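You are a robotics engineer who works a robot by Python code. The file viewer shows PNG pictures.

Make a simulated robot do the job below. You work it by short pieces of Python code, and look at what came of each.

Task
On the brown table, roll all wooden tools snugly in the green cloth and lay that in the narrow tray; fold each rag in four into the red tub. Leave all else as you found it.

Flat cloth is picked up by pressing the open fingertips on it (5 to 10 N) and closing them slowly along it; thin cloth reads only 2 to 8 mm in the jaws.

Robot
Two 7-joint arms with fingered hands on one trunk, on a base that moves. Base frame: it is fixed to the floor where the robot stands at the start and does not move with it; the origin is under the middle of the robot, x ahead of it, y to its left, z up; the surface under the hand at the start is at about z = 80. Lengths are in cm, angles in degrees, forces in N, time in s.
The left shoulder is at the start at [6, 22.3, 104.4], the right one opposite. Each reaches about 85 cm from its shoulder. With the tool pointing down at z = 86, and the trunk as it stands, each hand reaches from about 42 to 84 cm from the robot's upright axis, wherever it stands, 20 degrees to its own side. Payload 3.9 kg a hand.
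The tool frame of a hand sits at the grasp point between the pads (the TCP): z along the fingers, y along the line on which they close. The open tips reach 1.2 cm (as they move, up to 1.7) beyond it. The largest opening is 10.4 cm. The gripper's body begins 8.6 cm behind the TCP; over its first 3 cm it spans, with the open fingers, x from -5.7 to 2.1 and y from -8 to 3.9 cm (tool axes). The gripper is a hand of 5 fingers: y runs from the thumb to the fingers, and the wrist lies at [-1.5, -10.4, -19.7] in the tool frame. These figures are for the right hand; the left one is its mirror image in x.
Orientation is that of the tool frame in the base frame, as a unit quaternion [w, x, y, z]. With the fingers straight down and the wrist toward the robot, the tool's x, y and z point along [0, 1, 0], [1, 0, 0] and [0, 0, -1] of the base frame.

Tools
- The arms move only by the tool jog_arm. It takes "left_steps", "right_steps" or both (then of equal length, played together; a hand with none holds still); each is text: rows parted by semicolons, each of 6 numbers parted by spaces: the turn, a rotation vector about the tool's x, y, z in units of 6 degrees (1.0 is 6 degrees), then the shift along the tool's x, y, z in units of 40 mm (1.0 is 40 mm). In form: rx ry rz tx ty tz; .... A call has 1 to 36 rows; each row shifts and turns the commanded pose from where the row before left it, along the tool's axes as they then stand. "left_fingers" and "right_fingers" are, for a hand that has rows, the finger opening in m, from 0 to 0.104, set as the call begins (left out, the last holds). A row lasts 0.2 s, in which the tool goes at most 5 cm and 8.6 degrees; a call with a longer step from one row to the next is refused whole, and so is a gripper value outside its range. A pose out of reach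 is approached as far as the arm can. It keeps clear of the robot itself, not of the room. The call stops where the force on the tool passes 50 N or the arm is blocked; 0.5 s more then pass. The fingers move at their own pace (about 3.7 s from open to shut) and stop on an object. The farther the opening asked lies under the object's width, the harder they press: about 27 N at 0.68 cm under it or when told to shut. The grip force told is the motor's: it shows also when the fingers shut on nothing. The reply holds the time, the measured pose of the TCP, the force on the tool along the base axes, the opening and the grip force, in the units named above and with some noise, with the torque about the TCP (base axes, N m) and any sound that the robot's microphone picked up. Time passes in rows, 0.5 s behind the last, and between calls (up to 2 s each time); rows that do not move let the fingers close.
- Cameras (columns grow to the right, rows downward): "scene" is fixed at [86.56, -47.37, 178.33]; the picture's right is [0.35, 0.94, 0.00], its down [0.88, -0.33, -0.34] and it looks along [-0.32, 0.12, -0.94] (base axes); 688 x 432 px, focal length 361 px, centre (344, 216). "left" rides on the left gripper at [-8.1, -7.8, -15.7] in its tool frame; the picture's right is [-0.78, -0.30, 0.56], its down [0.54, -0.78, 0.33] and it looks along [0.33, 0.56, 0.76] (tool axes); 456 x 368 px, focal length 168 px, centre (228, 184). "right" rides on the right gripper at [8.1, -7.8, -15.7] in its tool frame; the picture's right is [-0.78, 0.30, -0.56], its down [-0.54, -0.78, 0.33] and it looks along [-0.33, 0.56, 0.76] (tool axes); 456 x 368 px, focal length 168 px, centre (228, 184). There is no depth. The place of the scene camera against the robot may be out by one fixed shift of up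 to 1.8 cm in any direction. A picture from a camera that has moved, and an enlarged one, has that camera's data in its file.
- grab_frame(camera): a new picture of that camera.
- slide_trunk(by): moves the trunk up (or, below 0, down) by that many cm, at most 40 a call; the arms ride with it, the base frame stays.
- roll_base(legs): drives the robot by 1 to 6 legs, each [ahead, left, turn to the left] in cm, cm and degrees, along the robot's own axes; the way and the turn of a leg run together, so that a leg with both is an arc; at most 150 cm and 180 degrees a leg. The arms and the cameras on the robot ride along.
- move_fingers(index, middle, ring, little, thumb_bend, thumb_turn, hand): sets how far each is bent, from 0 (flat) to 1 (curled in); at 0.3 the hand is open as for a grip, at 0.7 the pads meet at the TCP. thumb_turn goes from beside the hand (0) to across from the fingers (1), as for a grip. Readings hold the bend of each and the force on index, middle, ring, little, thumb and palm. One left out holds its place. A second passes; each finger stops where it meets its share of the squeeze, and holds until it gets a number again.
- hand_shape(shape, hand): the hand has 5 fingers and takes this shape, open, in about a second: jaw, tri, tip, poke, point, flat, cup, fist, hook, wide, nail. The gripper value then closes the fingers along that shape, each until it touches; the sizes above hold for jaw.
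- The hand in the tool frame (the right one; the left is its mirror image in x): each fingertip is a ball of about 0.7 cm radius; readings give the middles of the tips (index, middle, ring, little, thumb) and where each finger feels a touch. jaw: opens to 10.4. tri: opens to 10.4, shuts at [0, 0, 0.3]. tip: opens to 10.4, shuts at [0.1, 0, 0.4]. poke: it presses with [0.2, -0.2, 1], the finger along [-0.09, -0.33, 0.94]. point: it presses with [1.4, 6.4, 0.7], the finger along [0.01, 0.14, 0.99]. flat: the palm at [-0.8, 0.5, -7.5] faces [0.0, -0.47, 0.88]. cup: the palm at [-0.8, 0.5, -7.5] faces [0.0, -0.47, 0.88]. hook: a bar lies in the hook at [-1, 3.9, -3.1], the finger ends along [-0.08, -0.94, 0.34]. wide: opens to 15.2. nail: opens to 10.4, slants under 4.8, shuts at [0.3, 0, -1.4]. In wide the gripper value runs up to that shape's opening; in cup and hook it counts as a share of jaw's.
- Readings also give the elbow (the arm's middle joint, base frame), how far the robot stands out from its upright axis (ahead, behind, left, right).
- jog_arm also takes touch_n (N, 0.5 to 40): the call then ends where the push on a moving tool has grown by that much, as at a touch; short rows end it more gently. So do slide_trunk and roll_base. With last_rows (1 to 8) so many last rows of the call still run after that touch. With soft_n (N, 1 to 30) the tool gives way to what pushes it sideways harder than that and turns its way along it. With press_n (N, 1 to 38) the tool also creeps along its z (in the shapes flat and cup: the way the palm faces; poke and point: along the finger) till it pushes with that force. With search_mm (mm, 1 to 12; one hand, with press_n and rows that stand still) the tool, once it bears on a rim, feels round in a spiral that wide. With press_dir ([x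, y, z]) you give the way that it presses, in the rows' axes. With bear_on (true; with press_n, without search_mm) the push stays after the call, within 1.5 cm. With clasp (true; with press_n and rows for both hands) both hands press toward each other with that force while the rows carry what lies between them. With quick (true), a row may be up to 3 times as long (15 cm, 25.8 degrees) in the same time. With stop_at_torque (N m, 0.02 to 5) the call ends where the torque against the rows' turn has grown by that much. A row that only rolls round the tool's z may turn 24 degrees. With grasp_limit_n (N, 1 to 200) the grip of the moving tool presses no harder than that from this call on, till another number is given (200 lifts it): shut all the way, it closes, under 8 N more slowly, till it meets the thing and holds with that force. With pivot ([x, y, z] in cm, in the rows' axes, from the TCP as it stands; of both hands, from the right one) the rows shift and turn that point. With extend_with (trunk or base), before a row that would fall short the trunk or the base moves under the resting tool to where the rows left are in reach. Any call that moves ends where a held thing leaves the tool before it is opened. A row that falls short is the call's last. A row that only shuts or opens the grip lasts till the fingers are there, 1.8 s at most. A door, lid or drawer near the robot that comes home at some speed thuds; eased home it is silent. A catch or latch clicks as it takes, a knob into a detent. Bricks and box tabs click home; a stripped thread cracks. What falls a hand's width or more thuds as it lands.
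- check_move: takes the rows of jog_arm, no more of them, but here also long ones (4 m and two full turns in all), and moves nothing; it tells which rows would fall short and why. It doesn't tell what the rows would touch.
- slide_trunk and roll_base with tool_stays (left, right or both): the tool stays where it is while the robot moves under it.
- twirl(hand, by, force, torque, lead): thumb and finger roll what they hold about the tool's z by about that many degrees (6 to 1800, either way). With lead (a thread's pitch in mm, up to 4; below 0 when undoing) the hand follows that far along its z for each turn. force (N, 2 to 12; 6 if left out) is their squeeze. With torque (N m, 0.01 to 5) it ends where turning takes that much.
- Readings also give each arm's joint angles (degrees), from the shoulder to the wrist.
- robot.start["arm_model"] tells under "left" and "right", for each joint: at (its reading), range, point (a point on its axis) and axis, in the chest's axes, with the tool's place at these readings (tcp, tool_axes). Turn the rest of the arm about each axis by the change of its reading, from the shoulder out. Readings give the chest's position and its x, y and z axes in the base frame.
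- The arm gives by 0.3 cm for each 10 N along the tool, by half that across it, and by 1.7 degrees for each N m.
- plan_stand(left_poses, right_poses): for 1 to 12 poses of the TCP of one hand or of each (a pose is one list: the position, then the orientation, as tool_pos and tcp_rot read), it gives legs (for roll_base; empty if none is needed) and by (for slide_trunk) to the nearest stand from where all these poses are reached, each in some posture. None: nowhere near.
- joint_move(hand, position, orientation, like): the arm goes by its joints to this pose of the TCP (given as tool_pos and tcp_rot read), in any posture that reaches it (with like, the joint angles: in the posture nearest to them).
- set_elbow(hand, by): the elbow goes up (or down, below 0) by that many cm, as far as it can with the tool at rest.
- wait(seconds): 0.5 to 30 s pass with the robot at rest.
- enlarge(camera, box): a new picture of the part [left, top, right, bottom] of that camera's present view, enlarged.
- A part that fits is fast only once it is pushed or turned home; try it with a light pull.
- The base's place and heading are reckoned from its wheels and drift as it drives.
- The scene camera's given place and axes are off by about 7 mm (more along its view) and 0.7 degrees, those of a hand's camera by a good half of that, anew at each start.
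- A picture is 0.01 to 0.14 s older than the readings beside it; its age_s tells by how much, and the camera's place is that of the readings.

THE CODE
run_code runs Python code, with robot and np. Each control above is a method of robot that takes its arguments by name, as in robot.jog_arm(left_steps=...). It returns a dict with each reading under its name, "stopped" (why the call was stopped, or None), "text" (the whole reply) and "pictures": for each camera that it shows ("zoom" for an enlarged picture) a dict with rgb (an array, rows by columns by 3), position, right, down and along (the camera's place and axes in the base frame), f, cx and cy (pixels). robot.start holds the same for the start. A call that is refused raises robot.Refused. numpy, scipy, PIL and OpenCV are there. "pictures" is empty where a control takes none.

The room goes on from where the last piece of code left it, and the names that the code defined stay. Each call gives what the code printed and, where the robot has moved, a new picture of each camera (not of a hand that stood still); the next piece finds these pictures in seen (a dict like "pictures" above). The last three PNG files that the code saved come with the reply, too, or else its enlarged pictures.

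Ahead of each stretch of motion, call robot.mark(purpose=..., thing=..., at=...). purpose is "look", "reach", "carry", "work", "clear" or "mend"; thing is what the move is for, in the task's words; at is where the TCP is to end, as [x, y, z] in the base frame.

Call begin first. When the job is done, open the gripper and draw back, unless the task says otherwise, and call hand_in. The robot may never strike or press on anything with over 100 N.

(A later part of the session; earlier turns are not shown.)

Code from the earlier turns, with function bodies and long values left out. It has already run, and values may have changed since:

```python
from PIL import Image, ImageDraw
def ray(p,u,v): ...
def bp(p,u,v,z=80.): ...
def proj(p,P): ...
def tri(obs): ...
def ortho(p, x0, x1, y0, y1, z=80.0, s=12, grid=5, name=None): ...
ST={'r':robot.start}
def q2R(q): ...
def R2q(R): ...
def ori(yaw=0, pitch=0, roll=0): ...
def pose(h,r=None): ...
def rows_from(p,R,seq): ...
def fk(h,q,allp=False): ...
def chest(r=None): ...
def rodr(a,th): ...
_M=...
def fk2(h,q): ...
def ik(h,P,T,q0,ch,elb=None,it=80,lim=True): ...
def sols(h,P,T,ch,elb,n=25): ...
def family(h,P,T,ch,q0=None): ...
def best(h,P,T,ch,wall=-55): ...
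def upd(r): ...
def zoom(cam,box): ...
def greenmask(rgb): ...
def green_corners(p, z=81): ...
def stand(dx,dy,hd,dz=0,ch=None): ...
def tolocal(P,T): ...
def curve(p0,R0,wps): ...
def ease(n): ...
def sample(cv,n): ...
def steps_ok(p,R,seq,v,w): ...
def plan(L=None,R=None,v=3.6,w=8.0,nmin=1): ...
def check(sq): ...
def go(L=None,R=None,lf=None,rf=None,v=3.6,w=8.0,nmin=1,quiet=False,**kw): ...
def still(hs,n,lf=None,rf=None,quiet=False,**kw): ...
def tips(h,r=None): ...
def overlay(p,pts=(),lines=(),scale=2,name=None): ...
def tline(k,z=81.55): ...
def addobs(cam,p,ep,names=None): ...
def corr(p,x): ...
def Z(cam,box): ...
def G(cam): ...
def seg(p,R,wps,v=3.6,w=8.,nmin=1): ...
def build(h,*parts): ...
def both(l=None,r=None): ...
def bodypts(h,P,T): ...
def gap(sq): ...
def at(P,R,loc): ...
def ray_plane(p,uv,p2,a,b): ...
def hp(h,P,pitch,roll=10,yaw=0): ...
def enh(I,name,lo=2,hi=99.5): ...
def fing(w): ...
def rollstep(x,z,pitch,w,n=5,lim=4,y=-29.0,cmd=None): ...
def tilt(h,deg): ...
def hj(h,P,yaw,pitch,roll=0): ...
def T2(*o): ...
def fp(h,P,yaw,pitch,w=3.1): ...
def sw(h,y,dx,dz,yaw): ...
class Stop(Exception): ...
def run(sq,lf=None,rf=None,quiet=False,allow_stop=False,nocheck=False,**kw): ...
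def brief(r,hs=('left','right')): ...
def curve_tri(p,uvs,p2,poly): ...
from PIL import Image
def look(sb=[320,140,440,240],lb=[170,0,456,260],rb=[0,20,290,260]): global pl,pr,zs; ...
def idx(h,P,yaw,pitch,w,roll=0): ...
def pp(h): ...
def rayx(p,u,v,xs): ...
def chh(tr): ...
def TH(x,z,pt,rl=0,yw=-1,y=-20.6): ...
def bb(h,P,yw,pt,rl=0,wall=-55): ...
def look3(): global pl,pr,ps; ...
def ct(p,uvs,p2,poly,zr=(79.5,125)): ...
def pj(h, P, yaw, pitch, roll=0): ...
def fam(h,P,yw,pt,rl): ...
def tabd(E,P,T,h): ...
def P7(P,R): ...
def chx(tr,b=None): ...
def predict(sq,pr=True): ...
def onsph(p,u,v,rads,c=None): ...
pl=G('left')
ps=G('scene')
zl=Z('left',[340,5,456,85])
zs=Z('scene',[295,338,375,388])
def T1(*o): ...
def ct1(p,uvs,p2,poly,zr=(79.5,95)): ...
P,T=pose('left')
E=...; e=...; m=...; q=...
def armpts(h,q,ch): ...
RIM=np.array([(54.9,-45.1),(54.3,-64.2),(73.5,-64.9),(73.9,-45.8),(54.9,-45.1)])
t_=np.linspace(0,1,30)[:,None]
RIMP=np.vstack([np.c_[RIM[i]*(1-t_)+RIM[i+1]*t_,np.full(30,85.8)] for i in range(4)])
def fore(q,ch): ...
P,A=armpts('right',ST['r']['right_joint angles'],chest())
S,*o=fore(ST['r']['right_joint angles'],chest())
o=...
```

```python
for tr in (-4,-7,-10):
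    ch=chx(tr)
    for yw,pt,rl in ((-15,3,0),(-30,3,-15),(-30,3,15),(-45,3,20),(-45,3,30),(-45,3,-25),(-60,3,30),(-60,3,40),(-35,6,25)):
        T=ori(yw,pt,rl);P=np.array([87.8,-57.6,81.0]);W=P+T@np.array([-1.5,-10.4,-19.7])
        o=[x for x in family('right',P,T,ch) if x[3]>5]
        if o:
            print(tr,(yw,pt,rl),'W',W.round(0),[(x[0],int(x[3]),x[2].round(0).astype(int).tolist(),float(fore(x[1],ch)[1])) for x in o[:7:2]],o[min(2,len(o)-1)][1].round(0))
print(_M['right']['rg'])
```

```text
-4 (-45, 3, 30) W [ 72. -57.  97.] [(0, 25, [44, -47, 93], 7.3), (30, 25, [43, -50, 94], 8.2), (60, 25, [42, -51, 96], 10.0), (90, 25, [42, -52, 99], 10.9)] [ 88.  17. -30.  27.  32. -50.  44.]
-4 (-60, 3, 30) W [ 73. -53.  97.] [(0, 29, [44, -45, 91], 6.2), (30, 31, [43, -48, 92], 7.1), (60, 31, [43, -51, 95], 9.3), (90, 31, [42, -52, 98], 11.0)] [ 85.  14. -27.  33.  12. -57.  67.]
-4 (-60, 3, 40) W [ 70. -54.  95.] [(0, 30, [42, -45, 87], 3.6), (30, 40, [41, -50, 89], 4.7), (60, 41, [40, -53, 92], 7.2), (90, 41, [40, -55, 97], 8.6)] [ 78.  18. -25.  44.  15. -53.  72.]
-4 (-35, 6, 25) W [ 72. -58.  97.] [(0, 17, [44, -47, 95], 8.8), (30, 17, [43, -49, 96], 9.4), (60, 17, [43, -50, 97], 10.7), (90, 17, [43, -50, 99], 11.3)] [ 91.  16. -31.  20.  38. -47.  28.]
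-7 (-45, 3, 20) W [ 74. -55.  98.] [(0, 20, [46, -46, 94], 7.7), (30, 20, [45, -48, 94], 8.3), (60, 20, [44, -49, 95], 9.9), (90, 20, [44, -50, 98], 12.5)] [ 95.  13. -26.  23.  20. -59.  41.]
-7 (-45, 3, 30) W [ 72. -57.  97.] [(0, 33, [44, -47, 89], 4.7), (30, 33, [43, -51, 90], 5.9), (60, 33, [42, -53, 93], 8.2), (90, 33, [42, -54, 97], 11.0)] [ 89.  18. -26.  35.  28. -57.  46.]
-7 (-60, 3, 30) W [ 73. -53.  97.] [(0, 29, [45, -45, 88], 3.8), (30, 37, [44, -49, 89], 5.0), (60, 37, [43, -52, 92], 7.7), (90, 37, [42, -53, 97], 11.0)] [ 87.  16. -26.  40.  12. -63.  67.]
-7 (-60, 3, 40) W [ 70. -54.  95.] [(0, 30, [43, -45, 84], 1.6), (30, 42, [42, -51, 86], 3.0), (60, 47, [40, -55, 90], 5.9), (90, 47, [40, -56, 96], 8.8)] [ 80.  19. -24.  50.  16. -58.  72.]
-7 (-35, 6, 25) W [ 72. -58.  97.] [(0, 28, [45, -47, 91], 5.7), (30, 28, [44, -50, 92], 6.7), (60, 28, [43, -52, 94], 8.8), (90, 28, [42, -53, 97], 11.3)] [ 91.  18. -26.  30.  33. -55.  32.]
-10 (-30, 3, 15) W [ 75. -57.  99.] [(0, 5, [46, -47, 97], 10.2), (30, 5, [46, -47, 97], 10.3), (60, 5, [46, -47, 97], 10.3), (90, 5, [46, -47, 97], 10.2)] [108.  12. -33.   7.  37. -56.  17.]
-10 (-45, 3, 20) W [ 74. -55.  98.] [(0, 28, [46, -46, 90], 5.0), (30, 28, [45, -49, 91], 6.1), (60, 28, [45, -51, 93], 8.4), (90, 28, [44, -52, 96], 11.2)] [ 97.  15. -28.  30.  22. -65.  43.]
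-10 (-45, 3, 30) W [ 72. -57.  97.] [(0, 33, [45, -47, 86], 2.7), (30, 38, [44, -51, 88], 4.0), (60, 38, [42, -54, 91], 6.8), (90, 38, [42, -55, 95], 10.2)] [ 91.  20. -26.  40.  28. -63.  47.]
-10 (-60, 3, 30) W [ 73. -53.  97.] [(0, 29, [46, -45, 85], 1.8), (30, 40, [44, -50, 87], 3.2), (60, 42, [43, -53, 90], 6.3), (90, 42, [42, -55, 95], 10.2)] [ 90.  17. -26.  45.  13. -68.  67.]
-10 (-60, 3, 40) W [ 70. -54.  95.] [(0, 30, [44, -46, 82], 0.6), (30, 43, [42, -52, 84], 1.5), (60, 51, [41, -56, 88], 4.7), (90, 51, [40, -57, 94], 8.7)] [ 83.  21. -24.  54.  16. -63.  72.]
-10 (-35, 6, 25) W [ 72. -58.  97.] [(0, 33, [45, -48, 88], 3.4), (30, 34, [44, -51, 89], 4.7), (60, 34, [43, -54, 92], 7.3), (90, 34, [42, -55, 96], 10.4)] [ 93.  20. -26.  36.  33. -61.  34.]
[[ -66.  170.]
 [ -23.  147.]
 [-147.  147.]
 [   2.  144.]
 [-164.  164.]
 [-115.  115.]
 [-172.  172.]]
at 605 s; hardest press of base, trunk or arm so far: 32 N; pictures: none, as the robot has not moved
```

```python
print('wall floor line',[bp(ps,u/2,v/2,0).round(1).tolist() for u,v in ((418,0),(512,362))],[bp(ps,u/2,v/2,8).round(1).tolist() for u,v in ((408,0),(503,362))])
print(np.array(ST['r']['left_fingertips']))
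for Lp in ((np.array([58,-7,103.]),ori(0,35,-60)),(np.array([60,-2,103.]),ori(0,30,-45))):
    sq=plan(L=[Lp],R=[(np.array([73,-47.5,105.]),ori(-8,18,0)),(np.array([84,-54.3,109.]),ori(-15,20,0))])
    predict(sq);print(check(sq)[:160],gap(sq))
    q=np.array(ST['r']['left_joint angles'])
    for P,T in sq['left']: q,e,E,m=ik('left',P,T,q,chest(),it=20)
    for k in range(1,16): q,e,E,m=ik('left',P,T,q,chx(14-k),it=20)
    print('left after',q.round(0),E.round(1),m,round(e,2),tabd(E,P,T,'left')[0])
q=np.array(ST['r']['right_joint angles'])
for P,T in sq['right']: q,e,E,m=ik('right',P,T,q,chest(),it=20)
for k in range(1,16): q,e,E,m=ik('right',P-[0,0,k],T,q,chx(14-k),it=20)
print('after trunk',q.round(0),E.round(1),m,fore(q,chx(-1))[1:],tabd(E,P-[0,0,15],T,'right')[0])
for G_ in ((86.5,-53.8,82.5),(87.3,-57.3,81.3)):
    q2=q.copy()
    for a in np.linspace(0,1,8): q2,e,E,m=ik('right',(P-[0,0,15])*(1-a)+np.array(G_)*a,T,q2,chx(-1),it=20)
    print('at grasp',q2.round(0),E.round(1),m,round(e,2),fore(q2,chx(-1))[1:])
```

```text
wall floor line [[-146.3, -57.1, 0.0], [-8.1, -63.2, 0.0]] [[-136.9, -59.6, 8.0], [-4.6, -64.7, 8.0]]
[[-0.05  2.08  0.38]
 [ 0.79 -0.39 -4.7 ]
 [ 2.54 -0.66 -5.55]
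 [ 3.72 -0.71 -6.22]
 [-0.09 -2.02  0.24]]
left n 9 err 0.0 margin 5.0 elb ymin 9.4 table 18.4 (now 28.7) end [ -1.   1.  -8. 139.  -2. -55.  63.] [17.  9. 86.]
right n 9 err 0.0 margin 30.0 elb ymin -48.3 table 18.1 (now 17.8) end [ 81.  11. -16.  32.  15. -53.   5.] [ 39. -45. 115.]
every row is in reach (np.float64(29.6), 0)
left after [  41.   -4.   -7.  144.   -3. -103.   61.] [38.1  2.7 76.1] 0.0 6.65 1.1599121124820782
left n 9 err 0.0 margin 6.0 elb ymin 16.9 table 20.3 (now 28.7) end [  8.  15.  -2. 138.  11. -68.  56.] [23. 17. 88.]
right n 9 err 0.0 margin 30.0 elb ymin -48.3 table 18.1 (now 17.8) end [ 81.  11. -16.  32.  15. -53.   5.] [ 39. -45. 115.]
every row is in reach (np.float64(29.7), 0)
left after [  51.   18.    0.  144.   23. -110.   64.] [43.8 14.5 80.9] 0.0 2.11 12.865520019694566
after trunk [ 80.  15. -15.  57.  14. -67.   9.] [ 41.6 -48.4  93.8] 37.54007789896672 (np.float64(12.2), np.float64(92.3), np.float64(-51.6)) 13.825057187642912
at grasp [ 74.  12. -16.  46.  12. -50.  10.] [ 40.9 -46.7  90.5] 34.829941081280495 0.0 (np.float64(6.7), np.float64(88.7), np.float64(-51.4))
at grasp [ 78.  13. -15.  34.  16. -43.   4.] [ 41.7 -47.4  92.8] 31.913233305374312 0.0 (np.float64(7.4), np.float64(91.0), np.float64(-55.3))
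at 605 s; hardest press of base, trunk or arm so far: 32 N; pictures: scene
```

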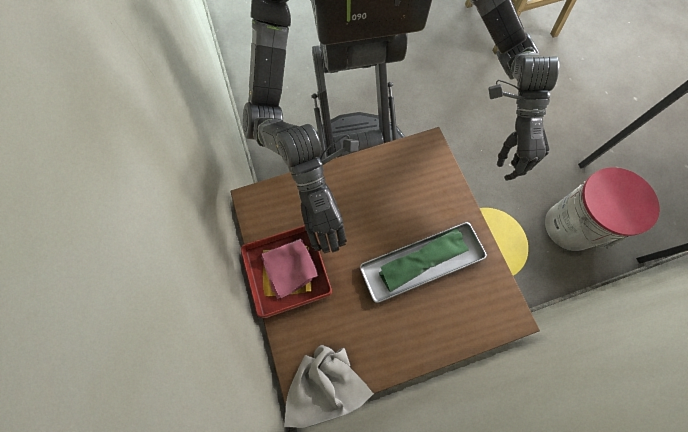

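```python
robot.mark(purpose='reach',thing='grey rag',at=[86.8,-55.5,82])
upd(robot.hand_shape(shape='tip',hand='right'))
sq=plan(R=[(np.array([73,-47.5,103.5]),ori(-8,18,0)),(np.array([83,-54.3,106.]),ori(-15,20,0))])
predict(sq)
run(sq,rf=4.6)
r=upd(robot.slide_trunk(by=-13,tool_stays='left'));brief(r);print(r['trunk travel left (down, up)'],fore(r['right_joint angles'],chest())[1:])
look3()
```

```text
right n 9 err 0.0 margin 32.0 elb ymin -48.2 table 18.1 (now 17.8) end [ 75.  12. -16.  40.  14. -55.   6.] [ 38. -46. 112.]
t 607.8 stopped: None {'hardest press of base, trunk or arm so far': '32 N'}
  right pos [83.09, -54.33, 106.03] F [-0.7, 0.0, -0.7] w 4.67 gf 0.1 ff [0.0, 0.0, 0.0, 0.0, 0.0, 0.0] elb [38.2, -46.4, 111.4] q [74, 12, -15, 41, 14, -55, 6]
t 610.5 stopped: None {'hardest press of base, trunk or arm so far': '32 N'}
  left pos [62.04, 4.07, 97.08] F [0.4, 0.2, 0.4] w 2.7 gf 0.1 ff [0.0, 0.0, 0.0, 0.0, 0.0, 0.0] elb [42.7, 24.9, 88.0] q [53, 38, -4, 130, 48, -111, 42]
  right pos [83.04, -54.32, 93.13] F [-0.7, -0.2, -0.3] w 4.67 gf 0.0 ff [0.0, 0.1, 0.0, 0.0, 0.1, 0.0] elb [40.4, -47.2, 93.2] q [74, 12, -9, 60, 10, -67, 6]
[-17.7, 21.4] (np.float64(12.1), np.float64(91.6), np.float64(-51.6))
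at 610 s; hardest press of base, trunk or arm so far: 32 N; pictures: scene, right, a.png, b.png
```

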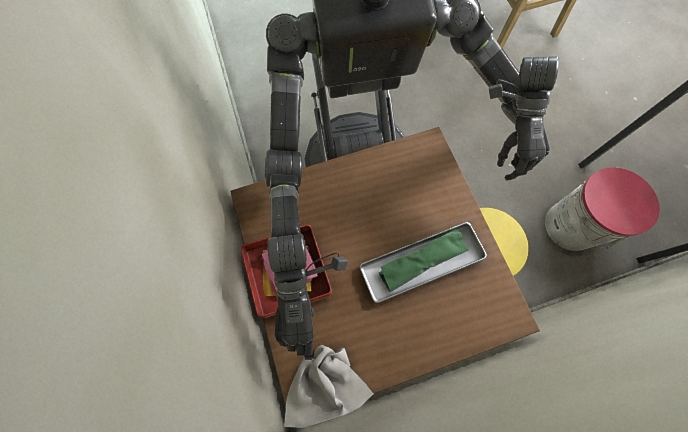

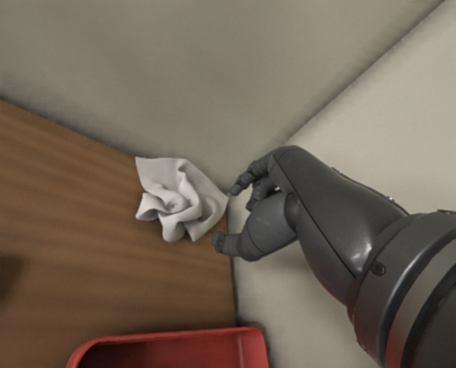

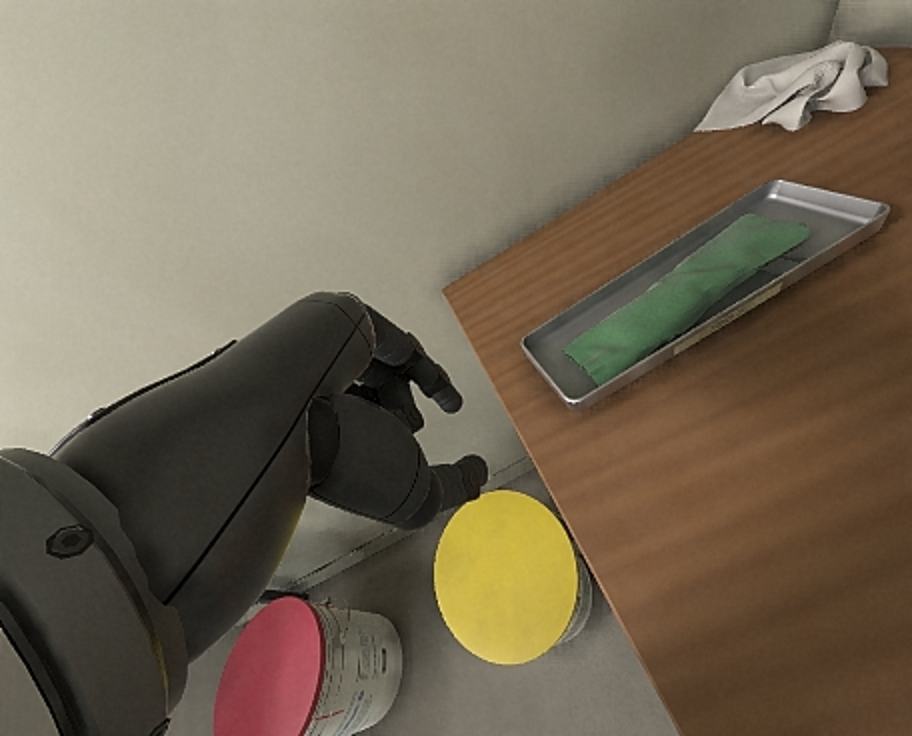

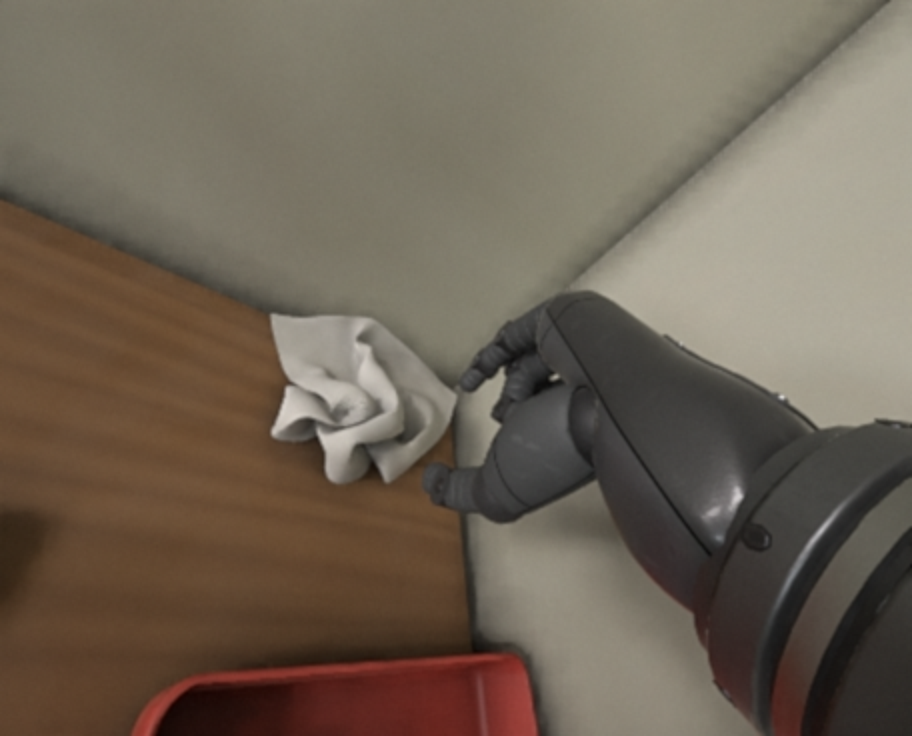

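```python
zr=Z('right',[130,165,235,250])
```

```text
at 610 s; hardest press of base, trunk or arm so far: 32 N; pictures: 1013_zoom.png
```

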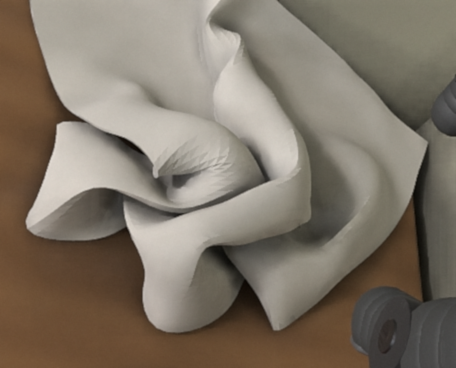

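```python
print('NR',T1((zs,90,150),(zr,275,330)),'NL',T1((zs,476,240),(zr,57,122)),'lobe2 foot',T1((zs,422,88),(zr,25,232)))
crest_zs=[(422,88),(405,106),(380,122),(348,134),(310,142),(280,158),(255,190),(215,255)]
crest_zr=[(25,232),(45,215),(70,198),(95,189),(125,194),(165,210),(210,203),(260,185)]
print('crest',ct1(zr,crest_zr,zs,crest_zs))
print('crest via left',ct1(zl,[(225,254),(235,235),(243,212),(250,195),(275,185),(300,165)],zs,crest_zs))
print('base',[bp(zr,u,v,80.3).round(1).tolist() for u,v in ((30,236),(70,240),(110,236),(126,226),(143,300),(165,331),(205,325),(240,295))])
print('left edge',ct1(zr,[(75,118),(110,135),(140,150),(155,172)],zs,[(520,305),(465,245),(400,205),(340,172)]))
print('main ridge',ct1(zr,[(145,255),(165,225),(210,208),(270,186),(298,172)],zs,[(245,68),(300,90),(345,135),(310,125),(260,165),(215,220),(197,255)]))
```

```text
NR ([85.44, -57.24, 80.17], [0.06, 0.06]) NL ([91.65, -47.4, 80.6], [0.05, 0.05]) lobe2 foot ([87.24, -47.49, 79.88], [0.0, 0.0])
crest [([87.2, -47.5, 79.9], 0), ([87.3, -47.7, 81.1], 0), ([87.5, -48.2, 82.2], 0), ([87.6, -48.7, 82.9], 0), ([87.6, -49.7, 83.1], 0), ([87.5, -51.1, 83.1], 0), ([88.0, -52.6, 83.5], 0), ([89.3, -54.4, 83.7], 3)]
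crest via left [([87.2, -47.5, 80.5], 0), ([87.6, -48.3, 81.1], 0), ([87.6, -48.5, 82.3], 0), ([87.6, -48.7, 83.2], 0), ([87.6, -50.4, 82.8], 0), ([89.4, -54.6, 81.6], 0)]
base [[86.9, -47.6, 80.3], [87.1, -48.9, 80.3], [87.6, -50.2, 80.3], [88.2, -50.7, 80.3], [85.4, -51.8, 80.3], [84.5, -52.8, 80.3], [85.0, -54.3, 80.3], [86.5, -55.6, 80.3]]
left edge [([91.6, -47.8, 81.3], 0), ([90.3, -48.9, 82.6], 1), ([89.3, -49.7, 83.6], 0), ([88.5, -50.4, 83.6], 1)]
main ridge [([87.3, -51.7, 80.2], 0), ([87.2, -51.4, 82.6], 0), ([87.5, -52.5, 83.8], 0), ([88.8, -54.5, 84.4], 0), ([88.9, -55.0, 85.6], 23)]
at 610 s; hardest press of base, trunk or arm so far: 32 N; pictures: none, as the robot has not moved
```

```python
ch=chest()
for yw,pt in ((8,20),(5,22),(0,20)):
    T=ori(yw,pt,0);P=at(np.array([87.7,-48.7,81.45]),T,np.array([0,0,.33]))
    sq=plan(R=[(P+np.array([-1.2,-1.2,5.5]),ori(yw-5,pt,0)),(P+[0,0,2.2],T),(P,T)],v=2.2)
    predict(sq);print(check(sq)[:100])
    q=np.array(ST['r']['right_joint angles']);f_=[]
    for P_,T_ in sq['right']: q,e,E,m=ik('right',P_,T_,q,ch,it=20);f_.append(fore(q,ch)[1])
    print(yw,pt,'rim',min(f_),'tips',[(P+T@np.array(a)).round(1).tolist() for a in ((0,2.1,.38),(0,-2.05,.24))])
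```

```text
right n 9 err 0.0 margin 27.0 elb ymin -46.9 table 13.2 (now 13.2) end [ 77.   8.  -7.  29.  36. -45. -32.] [ 42. -45.  95.]
every row is in reach
8 20 rim 8.8 tips [[89.7, -48.4, 82.1], [85.8, -49.0, 80.8]]
right n 9 err 0.0 margin 31.0 elb ymin -46.8 table 12.7 (now 13.2) end [ 74.   8.  -8.  36.  33. -44. -25.] [ 41. -45.  93.]
every row is in reach
5 22 rim 7.5 tips [[89.7, -48.5, 82.2], [85.8, -48.9, 80.8]]
right n 9 err 0.0 margin 31.0 elb ymin -46.8 table 13.0 (now 13.2) end [ 74.   8.  -9.  37.  25. -45. -15.] [ 42. -44.  93.]
every row is in reach
0 20 rim 7.7 tips [[89.7, -48.7, 82.1], [85.7, -48.7, 80.8]]
at 610 s; hardest press of base, trunk or arm so far: 32 N; pictures: scene
```

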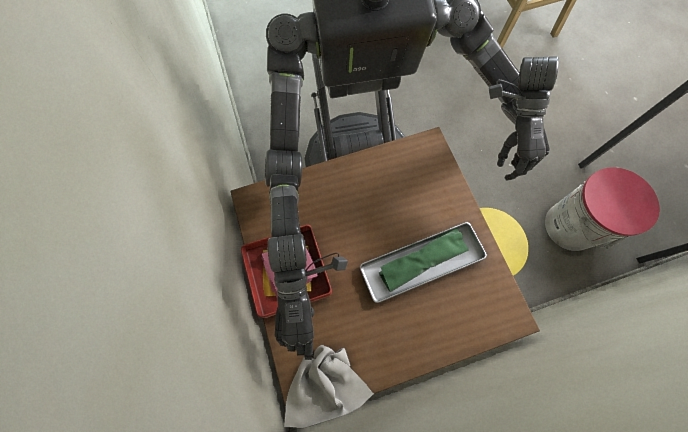

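```python
robot.mark(purpose='reach',thing='grey rag',at=[87.7,-48.8,81.8])
yw,pt=6,19;T=ori(yw,pt,0);P=at(np.array([87.8,-48.8,81.5]),T,np.array([0,0,.33]))
sq=plan(R=[(P+np.array([-1.2,-1.2,5.5]),ori(yw-5,pt,0)),(P+[0,0,2.2],T),(P,T)],v=2.2)
run(sq,rf=2.9)
print(tips('right')[[0,4]].round(1),fore(ST['r']['right_joint angles'],chest())[1:])
zr2=Z('right',[175,160,275,250]);zl2=Z('left',[340,0,456,85])
```

```text
t 612.6 stopped: None {'hardest press of base, trunk or arm so far': '32 N'}
  right pos [87.81, -48.86, 81.91] F [-0.8, -0.2, 1.4] w 2.86 gf 0.0 ff [0.1, 0.0, 0.0, 0.1, 2.2, 0.0] elb [42.2, -44.8, 95.4] q [78, 8, -7, 29, 32, -45, -27]
[[ 90.  -48.7  82.2]
 [ 85.8 -49.2  80.8]] (np.float64(9.3), np.float64(93.5), np.float64(-52.7))
at 613 s; hardest press of base, trunk or arm so far: 32 N; pictures: scene, right, 1020_zoom.png, 1021_zoom.png
```

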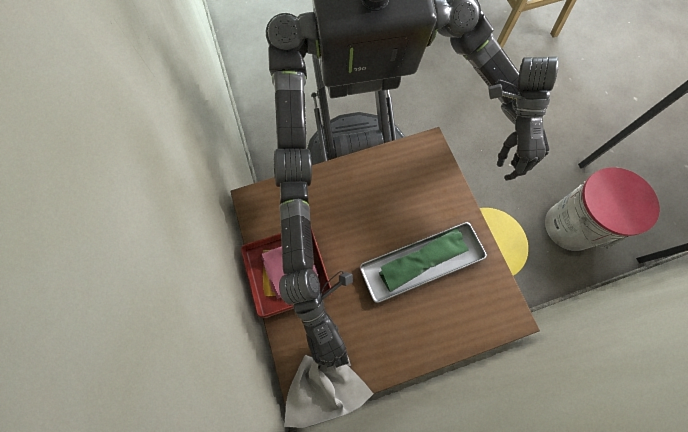

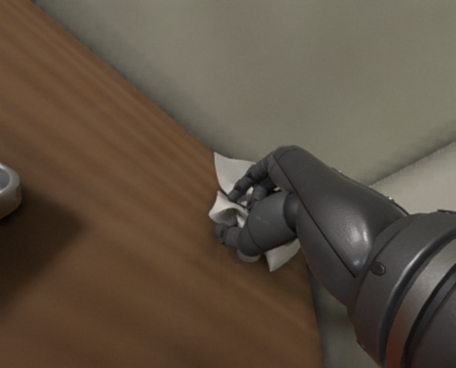

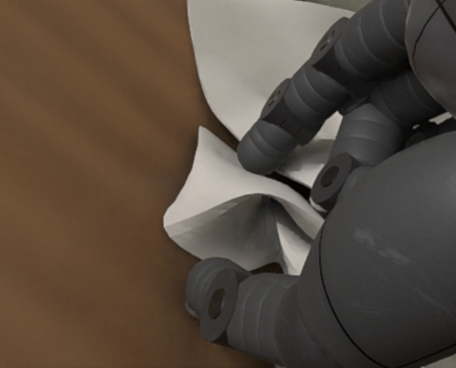

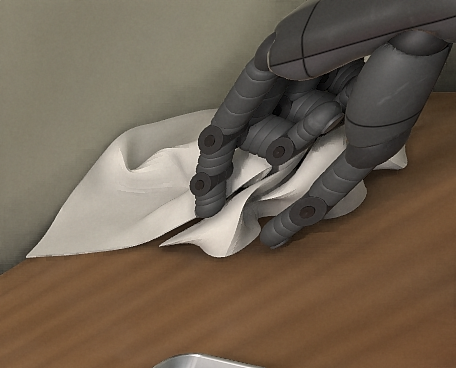

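```python
robot.mark(purpose='work',thing='grey rag',at=[87.8,-48.9,81.9])
r=still(['right'],9,rf=0,grasp_limit_n=12)
t=tips('right');print(t[[0,4]].round(1),np.linalg.norm(t[0]-t[4]).round(2))
zr2=Z('right',[175,160,275,250]);zl2=Z('left',[340,0,456,85])
```

```text
t 616.2 stopped: None {'hardest press of base, trunk or arm so far': '32 N'}
  right pos [87.74, -48.85, 81.73] F [-0.6, 0.3, -0.2] w 0.0 gf 12.1 ff [0.0, 0.1, 0.0, 0.1, 0.1, 0.1] elb [42.1, -44.8, 95.2] q [78, 8, -7, 29, 32, -45, -27]
[[ 88.2 -48.7  81.5]
 [ 86.9 -48.9  81.1]] 1.41
at 616 s; hardest press of base, trunk or arm so far: 32 N; pictures: scene, right, 1025_zoom.png, 1026_zoom.png
```

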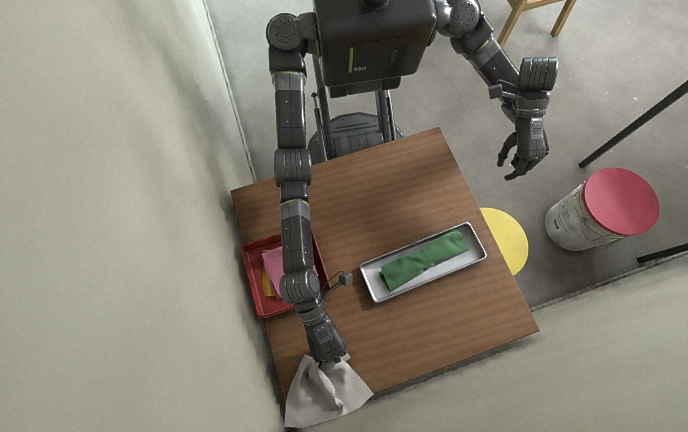

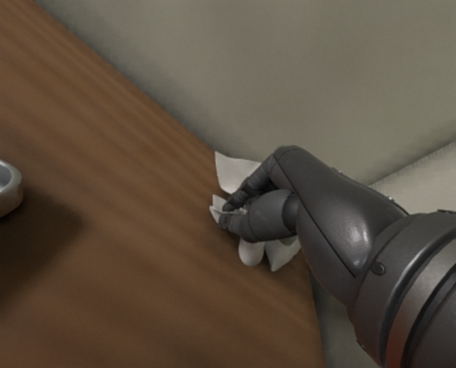

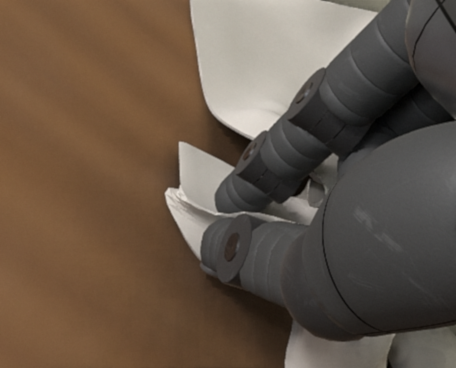

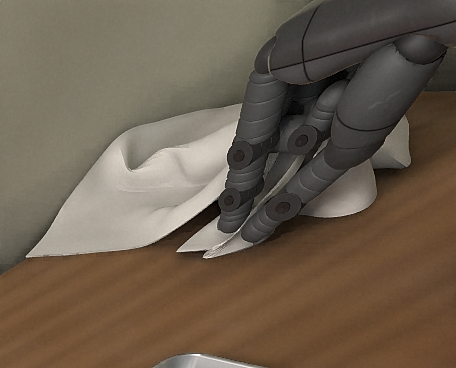

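```python
robot.mark(purpose='carry',thing='grey rag',at=[64,-24,121])
sq=plan(R=[pj('right',[87,-48.3,88],6,21),pj('right',[85.3,-45.5,97],4,28),pj('right',[84.5,-44,104],4,34)],v=2.6)
predict(sq);print(check(sq)[:100])
run(sq)
r=upd(robot.slide_trunk(by=13,tool_stays='left'));brief(r);print(r['trunk travel left (down, up)'])
t=tips('right');print(np.linalg.norm(t[0]-t[4]).round(2))
look3()
```

```text
right n 11 err 0.0 margin 28.0 elb ymin -45.3 table 13.9 (now 15.2) end [ 78.   8.  -8.  68.  23. -64.  -6.] [ 42. -45.  95.]
every row is in reach
t 618.9 stopped: None {'hardest press of base, trunk or arm so far': '32 N'}
  right pos [84.43, -43.96, 104.75] F [-0.3, 0.1, -0.7] w 0.0 gf 12.6 ff [0.0, 0.1, 0.0, 0.1, 0.1, 0.1] elb [41.5, -47.1, 95.8] q [79, 12, -15, 68, 27, -62, -1]
t 621.5 stopped: None {'hardest press of base, trunk or arm so far': '32 N'}
  left pos [62.04, 4.03, 96.9] F [0.2, 0.4, 0.1] w 2.7 gf 0.1 ff [0.0, 0.0, 0.0, 0.0, 0.1, 0.1] elb [30.9, 26.0, 95.0] q [23, 36, -7, 124, 34, -86, 34]
  right pos [84.41, -43.98, 117.55] F [-0.8, 0.1, -1.4] w 0.0 gf 11.5 ff [0.1, 0.0, 0.0, 0.0, 0.0, 0.0] elb [38.9, -44.9, 112.2] q [76, 9, -14, 53, 28, -55, -7]
[-30.7, 8.4]
1.42
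at 622 s; hardest press of base, trunk or arm so far: 32 N; pictures: scene, right, a.png, b.png
```

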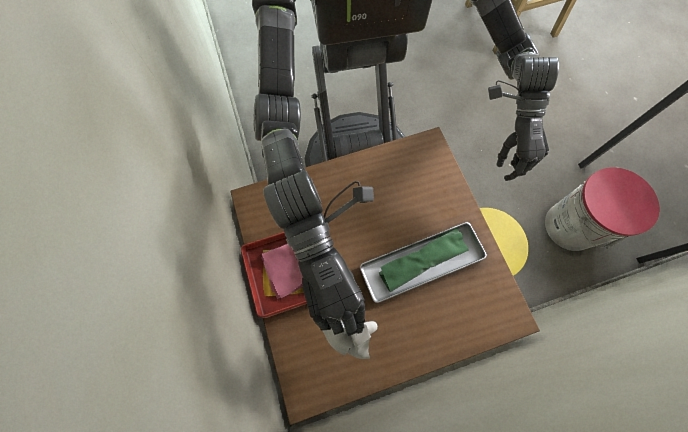

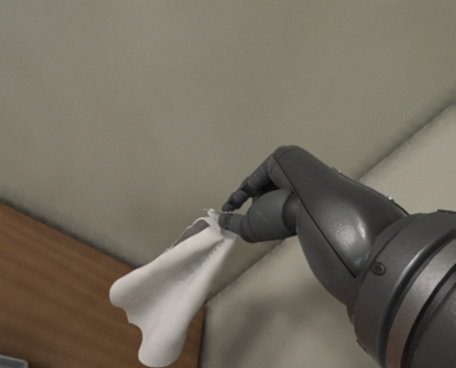

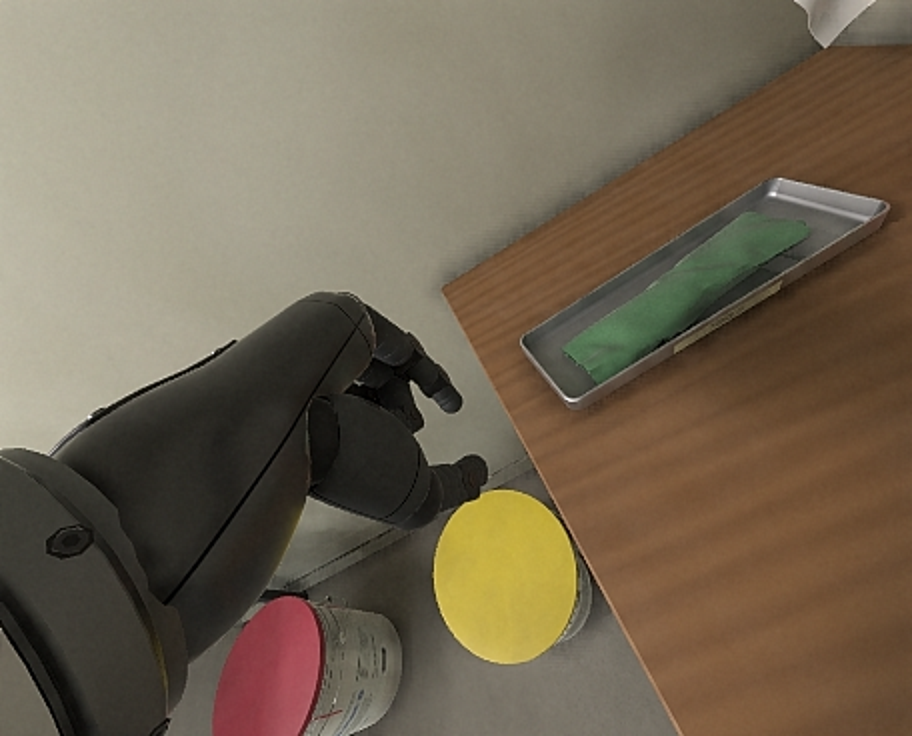

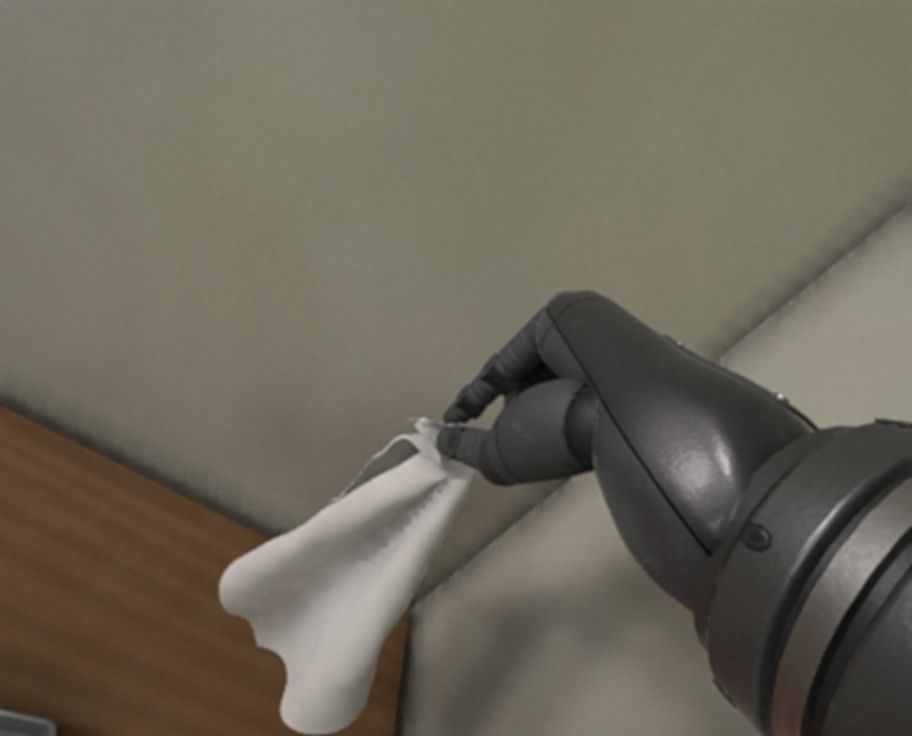

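```python
print(onsph(pl,826,47,[26,28,30,32]))
o,d=ray(pl,413,23.5);s=np.linspace(30,80,200);Q=o+np.outer(s,d/np.linalg.norm(d));i=np.argmin(np.linalg.norm(Q[:,:2]-pp('right')[:2],axis=1));print(Q[i].round(1))
sq=plan(L=[(np.array([58,-7,103.]),ori(0,35,-60))],R=[(np.array([76,-36,121.]),ori(7,42,0)),(np.array([64,-24,121.]),ori(10,50,0))],v=2.8,nmin=13)
predict(sq);print(check(sq)[:100],gap(sq))
assert Q[i][2]>85.5
robot.mark(purpose='carry',thing='grey rag',at=[64,-24,121])
run(sq,lf=3.2)
look3()
```

```text
[[83.0, -43.0, 90.9], [85.8, -46.9, 89.0], [87.9, -49.8, 87.6], [89.8, -52.3, 86.4]]
[ 83.9 -44.3  90.3]
left n 13 err 0.0 margin 5.0 elb ymin 9.3 table 18.4 (now 28.6) end [ -1.   0.  -8. 139.  -2. -55.  63.] [17.  9. 86.]
right n 13 err 0.0 margin 24.0 elb ymin -44.8 table 18.6 (now 32.2) end [ 49.   2. -24. 120.   6. -76.  17.] [ 34. -39.  99.]
every row is in reach (np.float64(14.6), 12)
t 626.9 stopped: None {'hardest press of base, trunk or arm so far': '32 N'}
  left pos [57.91, -6.96, 103.19] F [-0.1, -0.2, -0.2] w 3.19 gf 0.0 ff [0.0, 0.0, 0.0, 0.0, 0.0, 0.0] elb [18.4, 14.1, 86.8] q [0, 10, -12, 139, -6, -56, 75]
  right pos [63.85, -24.05, 121.17] F [-0.3, 0.2, -0.6] w 0.0 gf 12.0 ff [0.0, 0.0, 0.1, 0.0, 0.0, 0.0] elb [34.1, -46.0, 102.0] q [56, 14, -34, 120, 10, -74, 32]
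at 627 s; hardest press of base, trunk or arm so far: 32 N; pictures: scene, right, left, a.png, b.png
```

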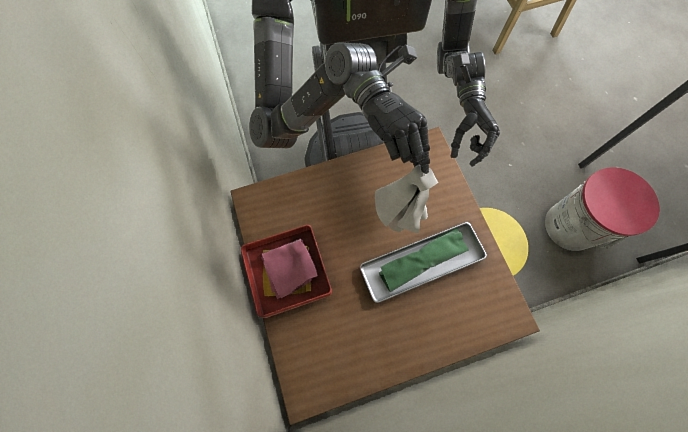

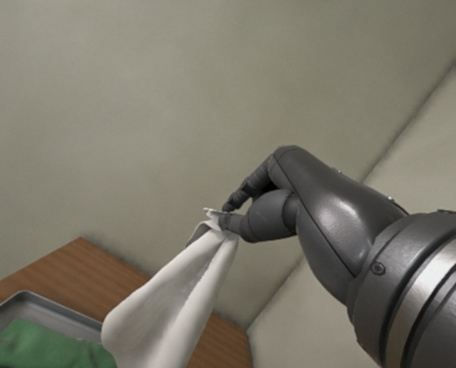

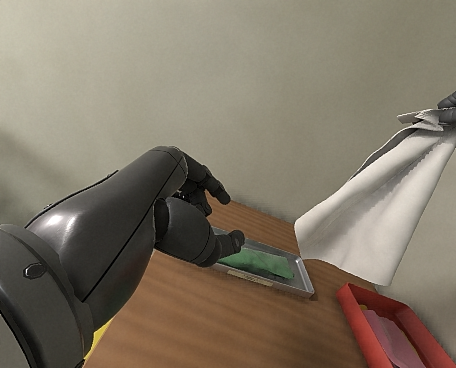

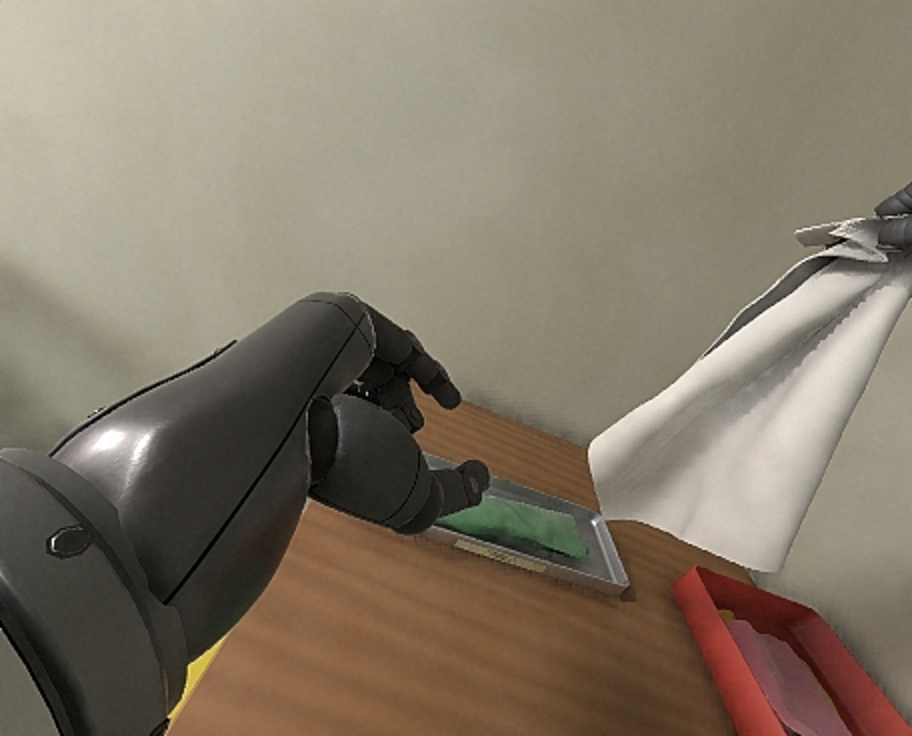

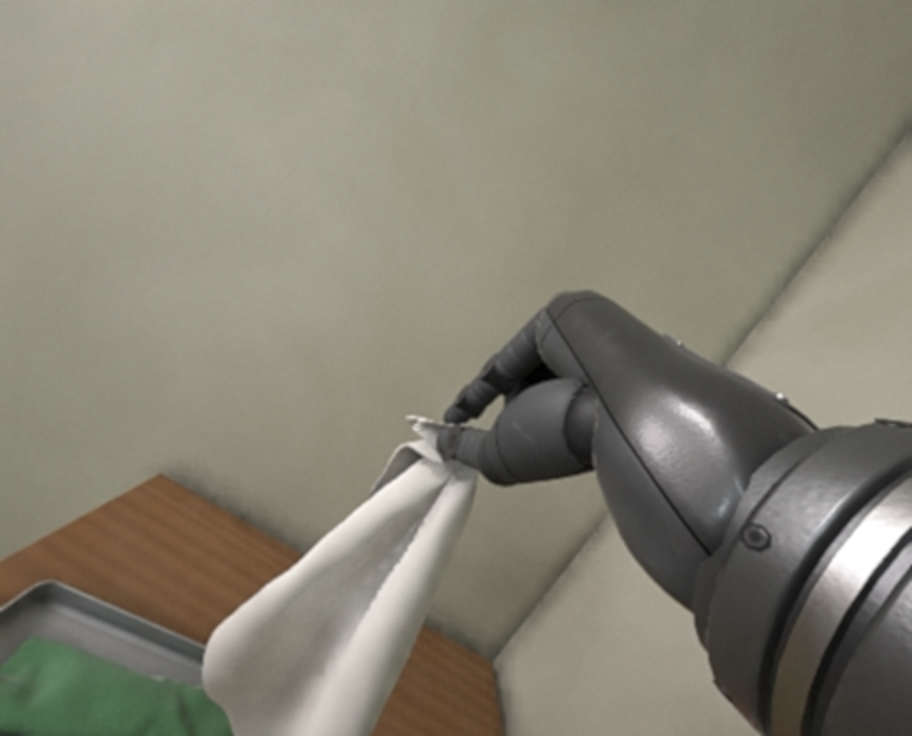

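```python
zl=Z('left',[270,90,456,300]);zs=Z('scene',[355,150,465,245]);zr=Z('right',[80,190,260,368])
```

```text
at 629 s; hardest press of base, trunk or arm so far: 32 N; pictures: 1043_zoom.png, 1044_zoom.png, 1045_zoom.png
```

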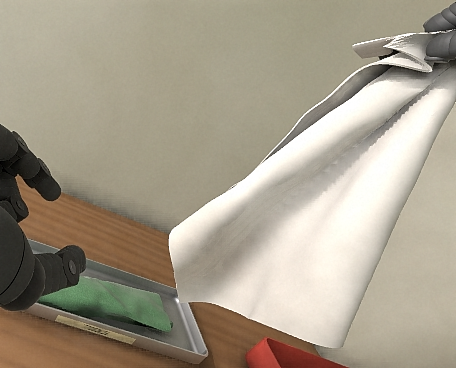

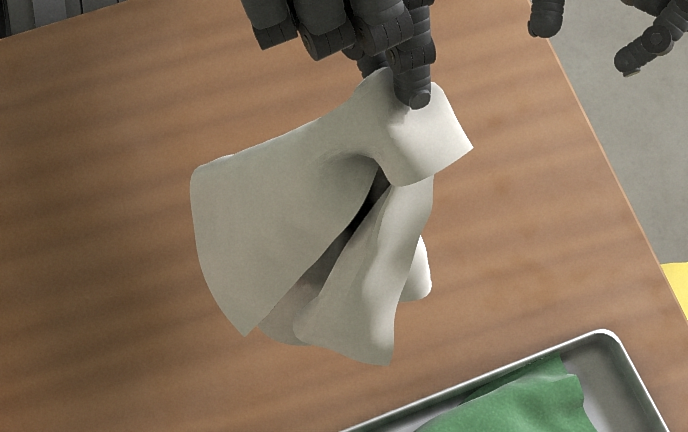

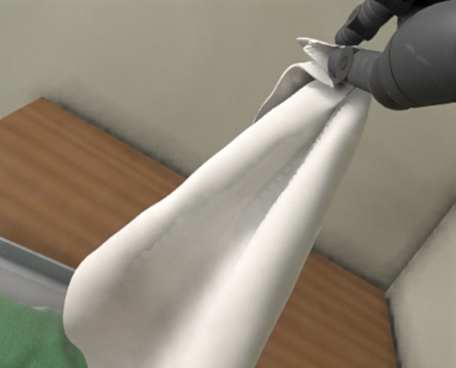

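```python
c=pp('right');print(c.round(1))
def os1(p,u,v,rads,c=None): return onsph(p,2*u,2*v,rads,c)
print('FL',os1(zs,245,335,[19,21,23]))
print('zs 192,178',os1(zs,192,178,[20,22,24]))
print('zs 297,332',os1(zs,297,332,[17,19,21]))
print('zs 390,362',os1(zs,390,362,[17,19,21]))
print('zs 428,293',os1(zs,428,293,[19,21,23,25]))
print('zs 265,335',os1(zs,265,335,[22,25,28]))
print('zl corner',os1(zl,180,302,[24,26,28,30]))
print('zl 170,235',os1(zl,170,235,[18,20,22,24]))
print('zl 338,347',os1(zl,338,347,[20,22,24]))
print('zl 250,318',os1(zl,250,318,[22,24,26]))
print('flap',T1((zs,472,148),(zl,354,46)))
def show(p,pts,name):
    I=Image.fromarray(p['rgb']).resize((p['rgb'].shape[1]*2,p['rgb'].shape[0]*2),Image.BICUBIC);d=ImageDraw.Draw(I)
    for i,P in enumerate(pts):
        if P is None: continue
        u,v=proj(p,np.array(P,float))*2;d.ellipse([u-4,v-4,u+4,v+4],outline=(255,0,0));d.text((u+6,v-6),str(i),fill=(255,255,0))
    I.save(name)
pts=os1(zl,180,302,[24,26,28,30])+os1(zl,170,235,[18,20,22,24])+os1(zl,338,347,[20,22,24])
show(zs,pts,'a.png');show(zl,os1(zs,245,335,[19,21,23])+os1(zs,297,332,[17,19,21])+os1(zs,390,362,[17,19,21])+os1(zs,428,293,[19,21,23]),'b.png')
```

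```text
[ 64.  -24.  120.5]
FL [[66.4, -29.5, 102.4], [65.7, -29.0, 100.1], [65.2, -28.5, 97.9]]
zs 192,178 [[57.7, -28.8, 102.1], [56.9, -28.3, 100.1], [56.2, -27.8, 98.1]]
zs 297,332 [[67.5, -27.6, 104.2], [67.0, -27.0, 101.9], [66.4, -26.4, 99.7]]
zs 390,362 [[70.5, -24.3, 104.8], [70.0, -23.5, 102.4], [69.5, -22.8, 100.2]]
zs 428,293 [[67.4, -20.2, 102.2], [66.9, -19.5, 100.2], [66.4, -18.8, 98.2], [65.9, -18.1, 96.2]]
zs 265,335 [[65.8, -27.7, 98.9], [64.9, -26.9, 95.7], [64.1, -26.2, 92.6]]
zl corner [[61.4, -20.4, 96.9], [64.0, -22.8, 94.5], [66.1, -24.7, 92.6], [67.9, -26.4, 90.8]]
zl 170,235 [None, [63.2, -17.1, 101.7], [67.5, -20.0, 99.1], [70.3, -21.8, 97.4]]
zl 338,347 [[56.7, -27.4, 102.2], [58.8, -31.1, 100.3], [60.5, -34.0, 98.9]]
zl 250,318 [[60.2, -25.3, 98.8], [62.5, -28.1, 96.9], [64.3, -30.4, 95.3]]
flap ([66.82, -22.2, 119.26], [0.04, 0.04])
at 629 s; hardest press of base, trunk or arm so far: 32 N; pictures: a.png, b.png
```

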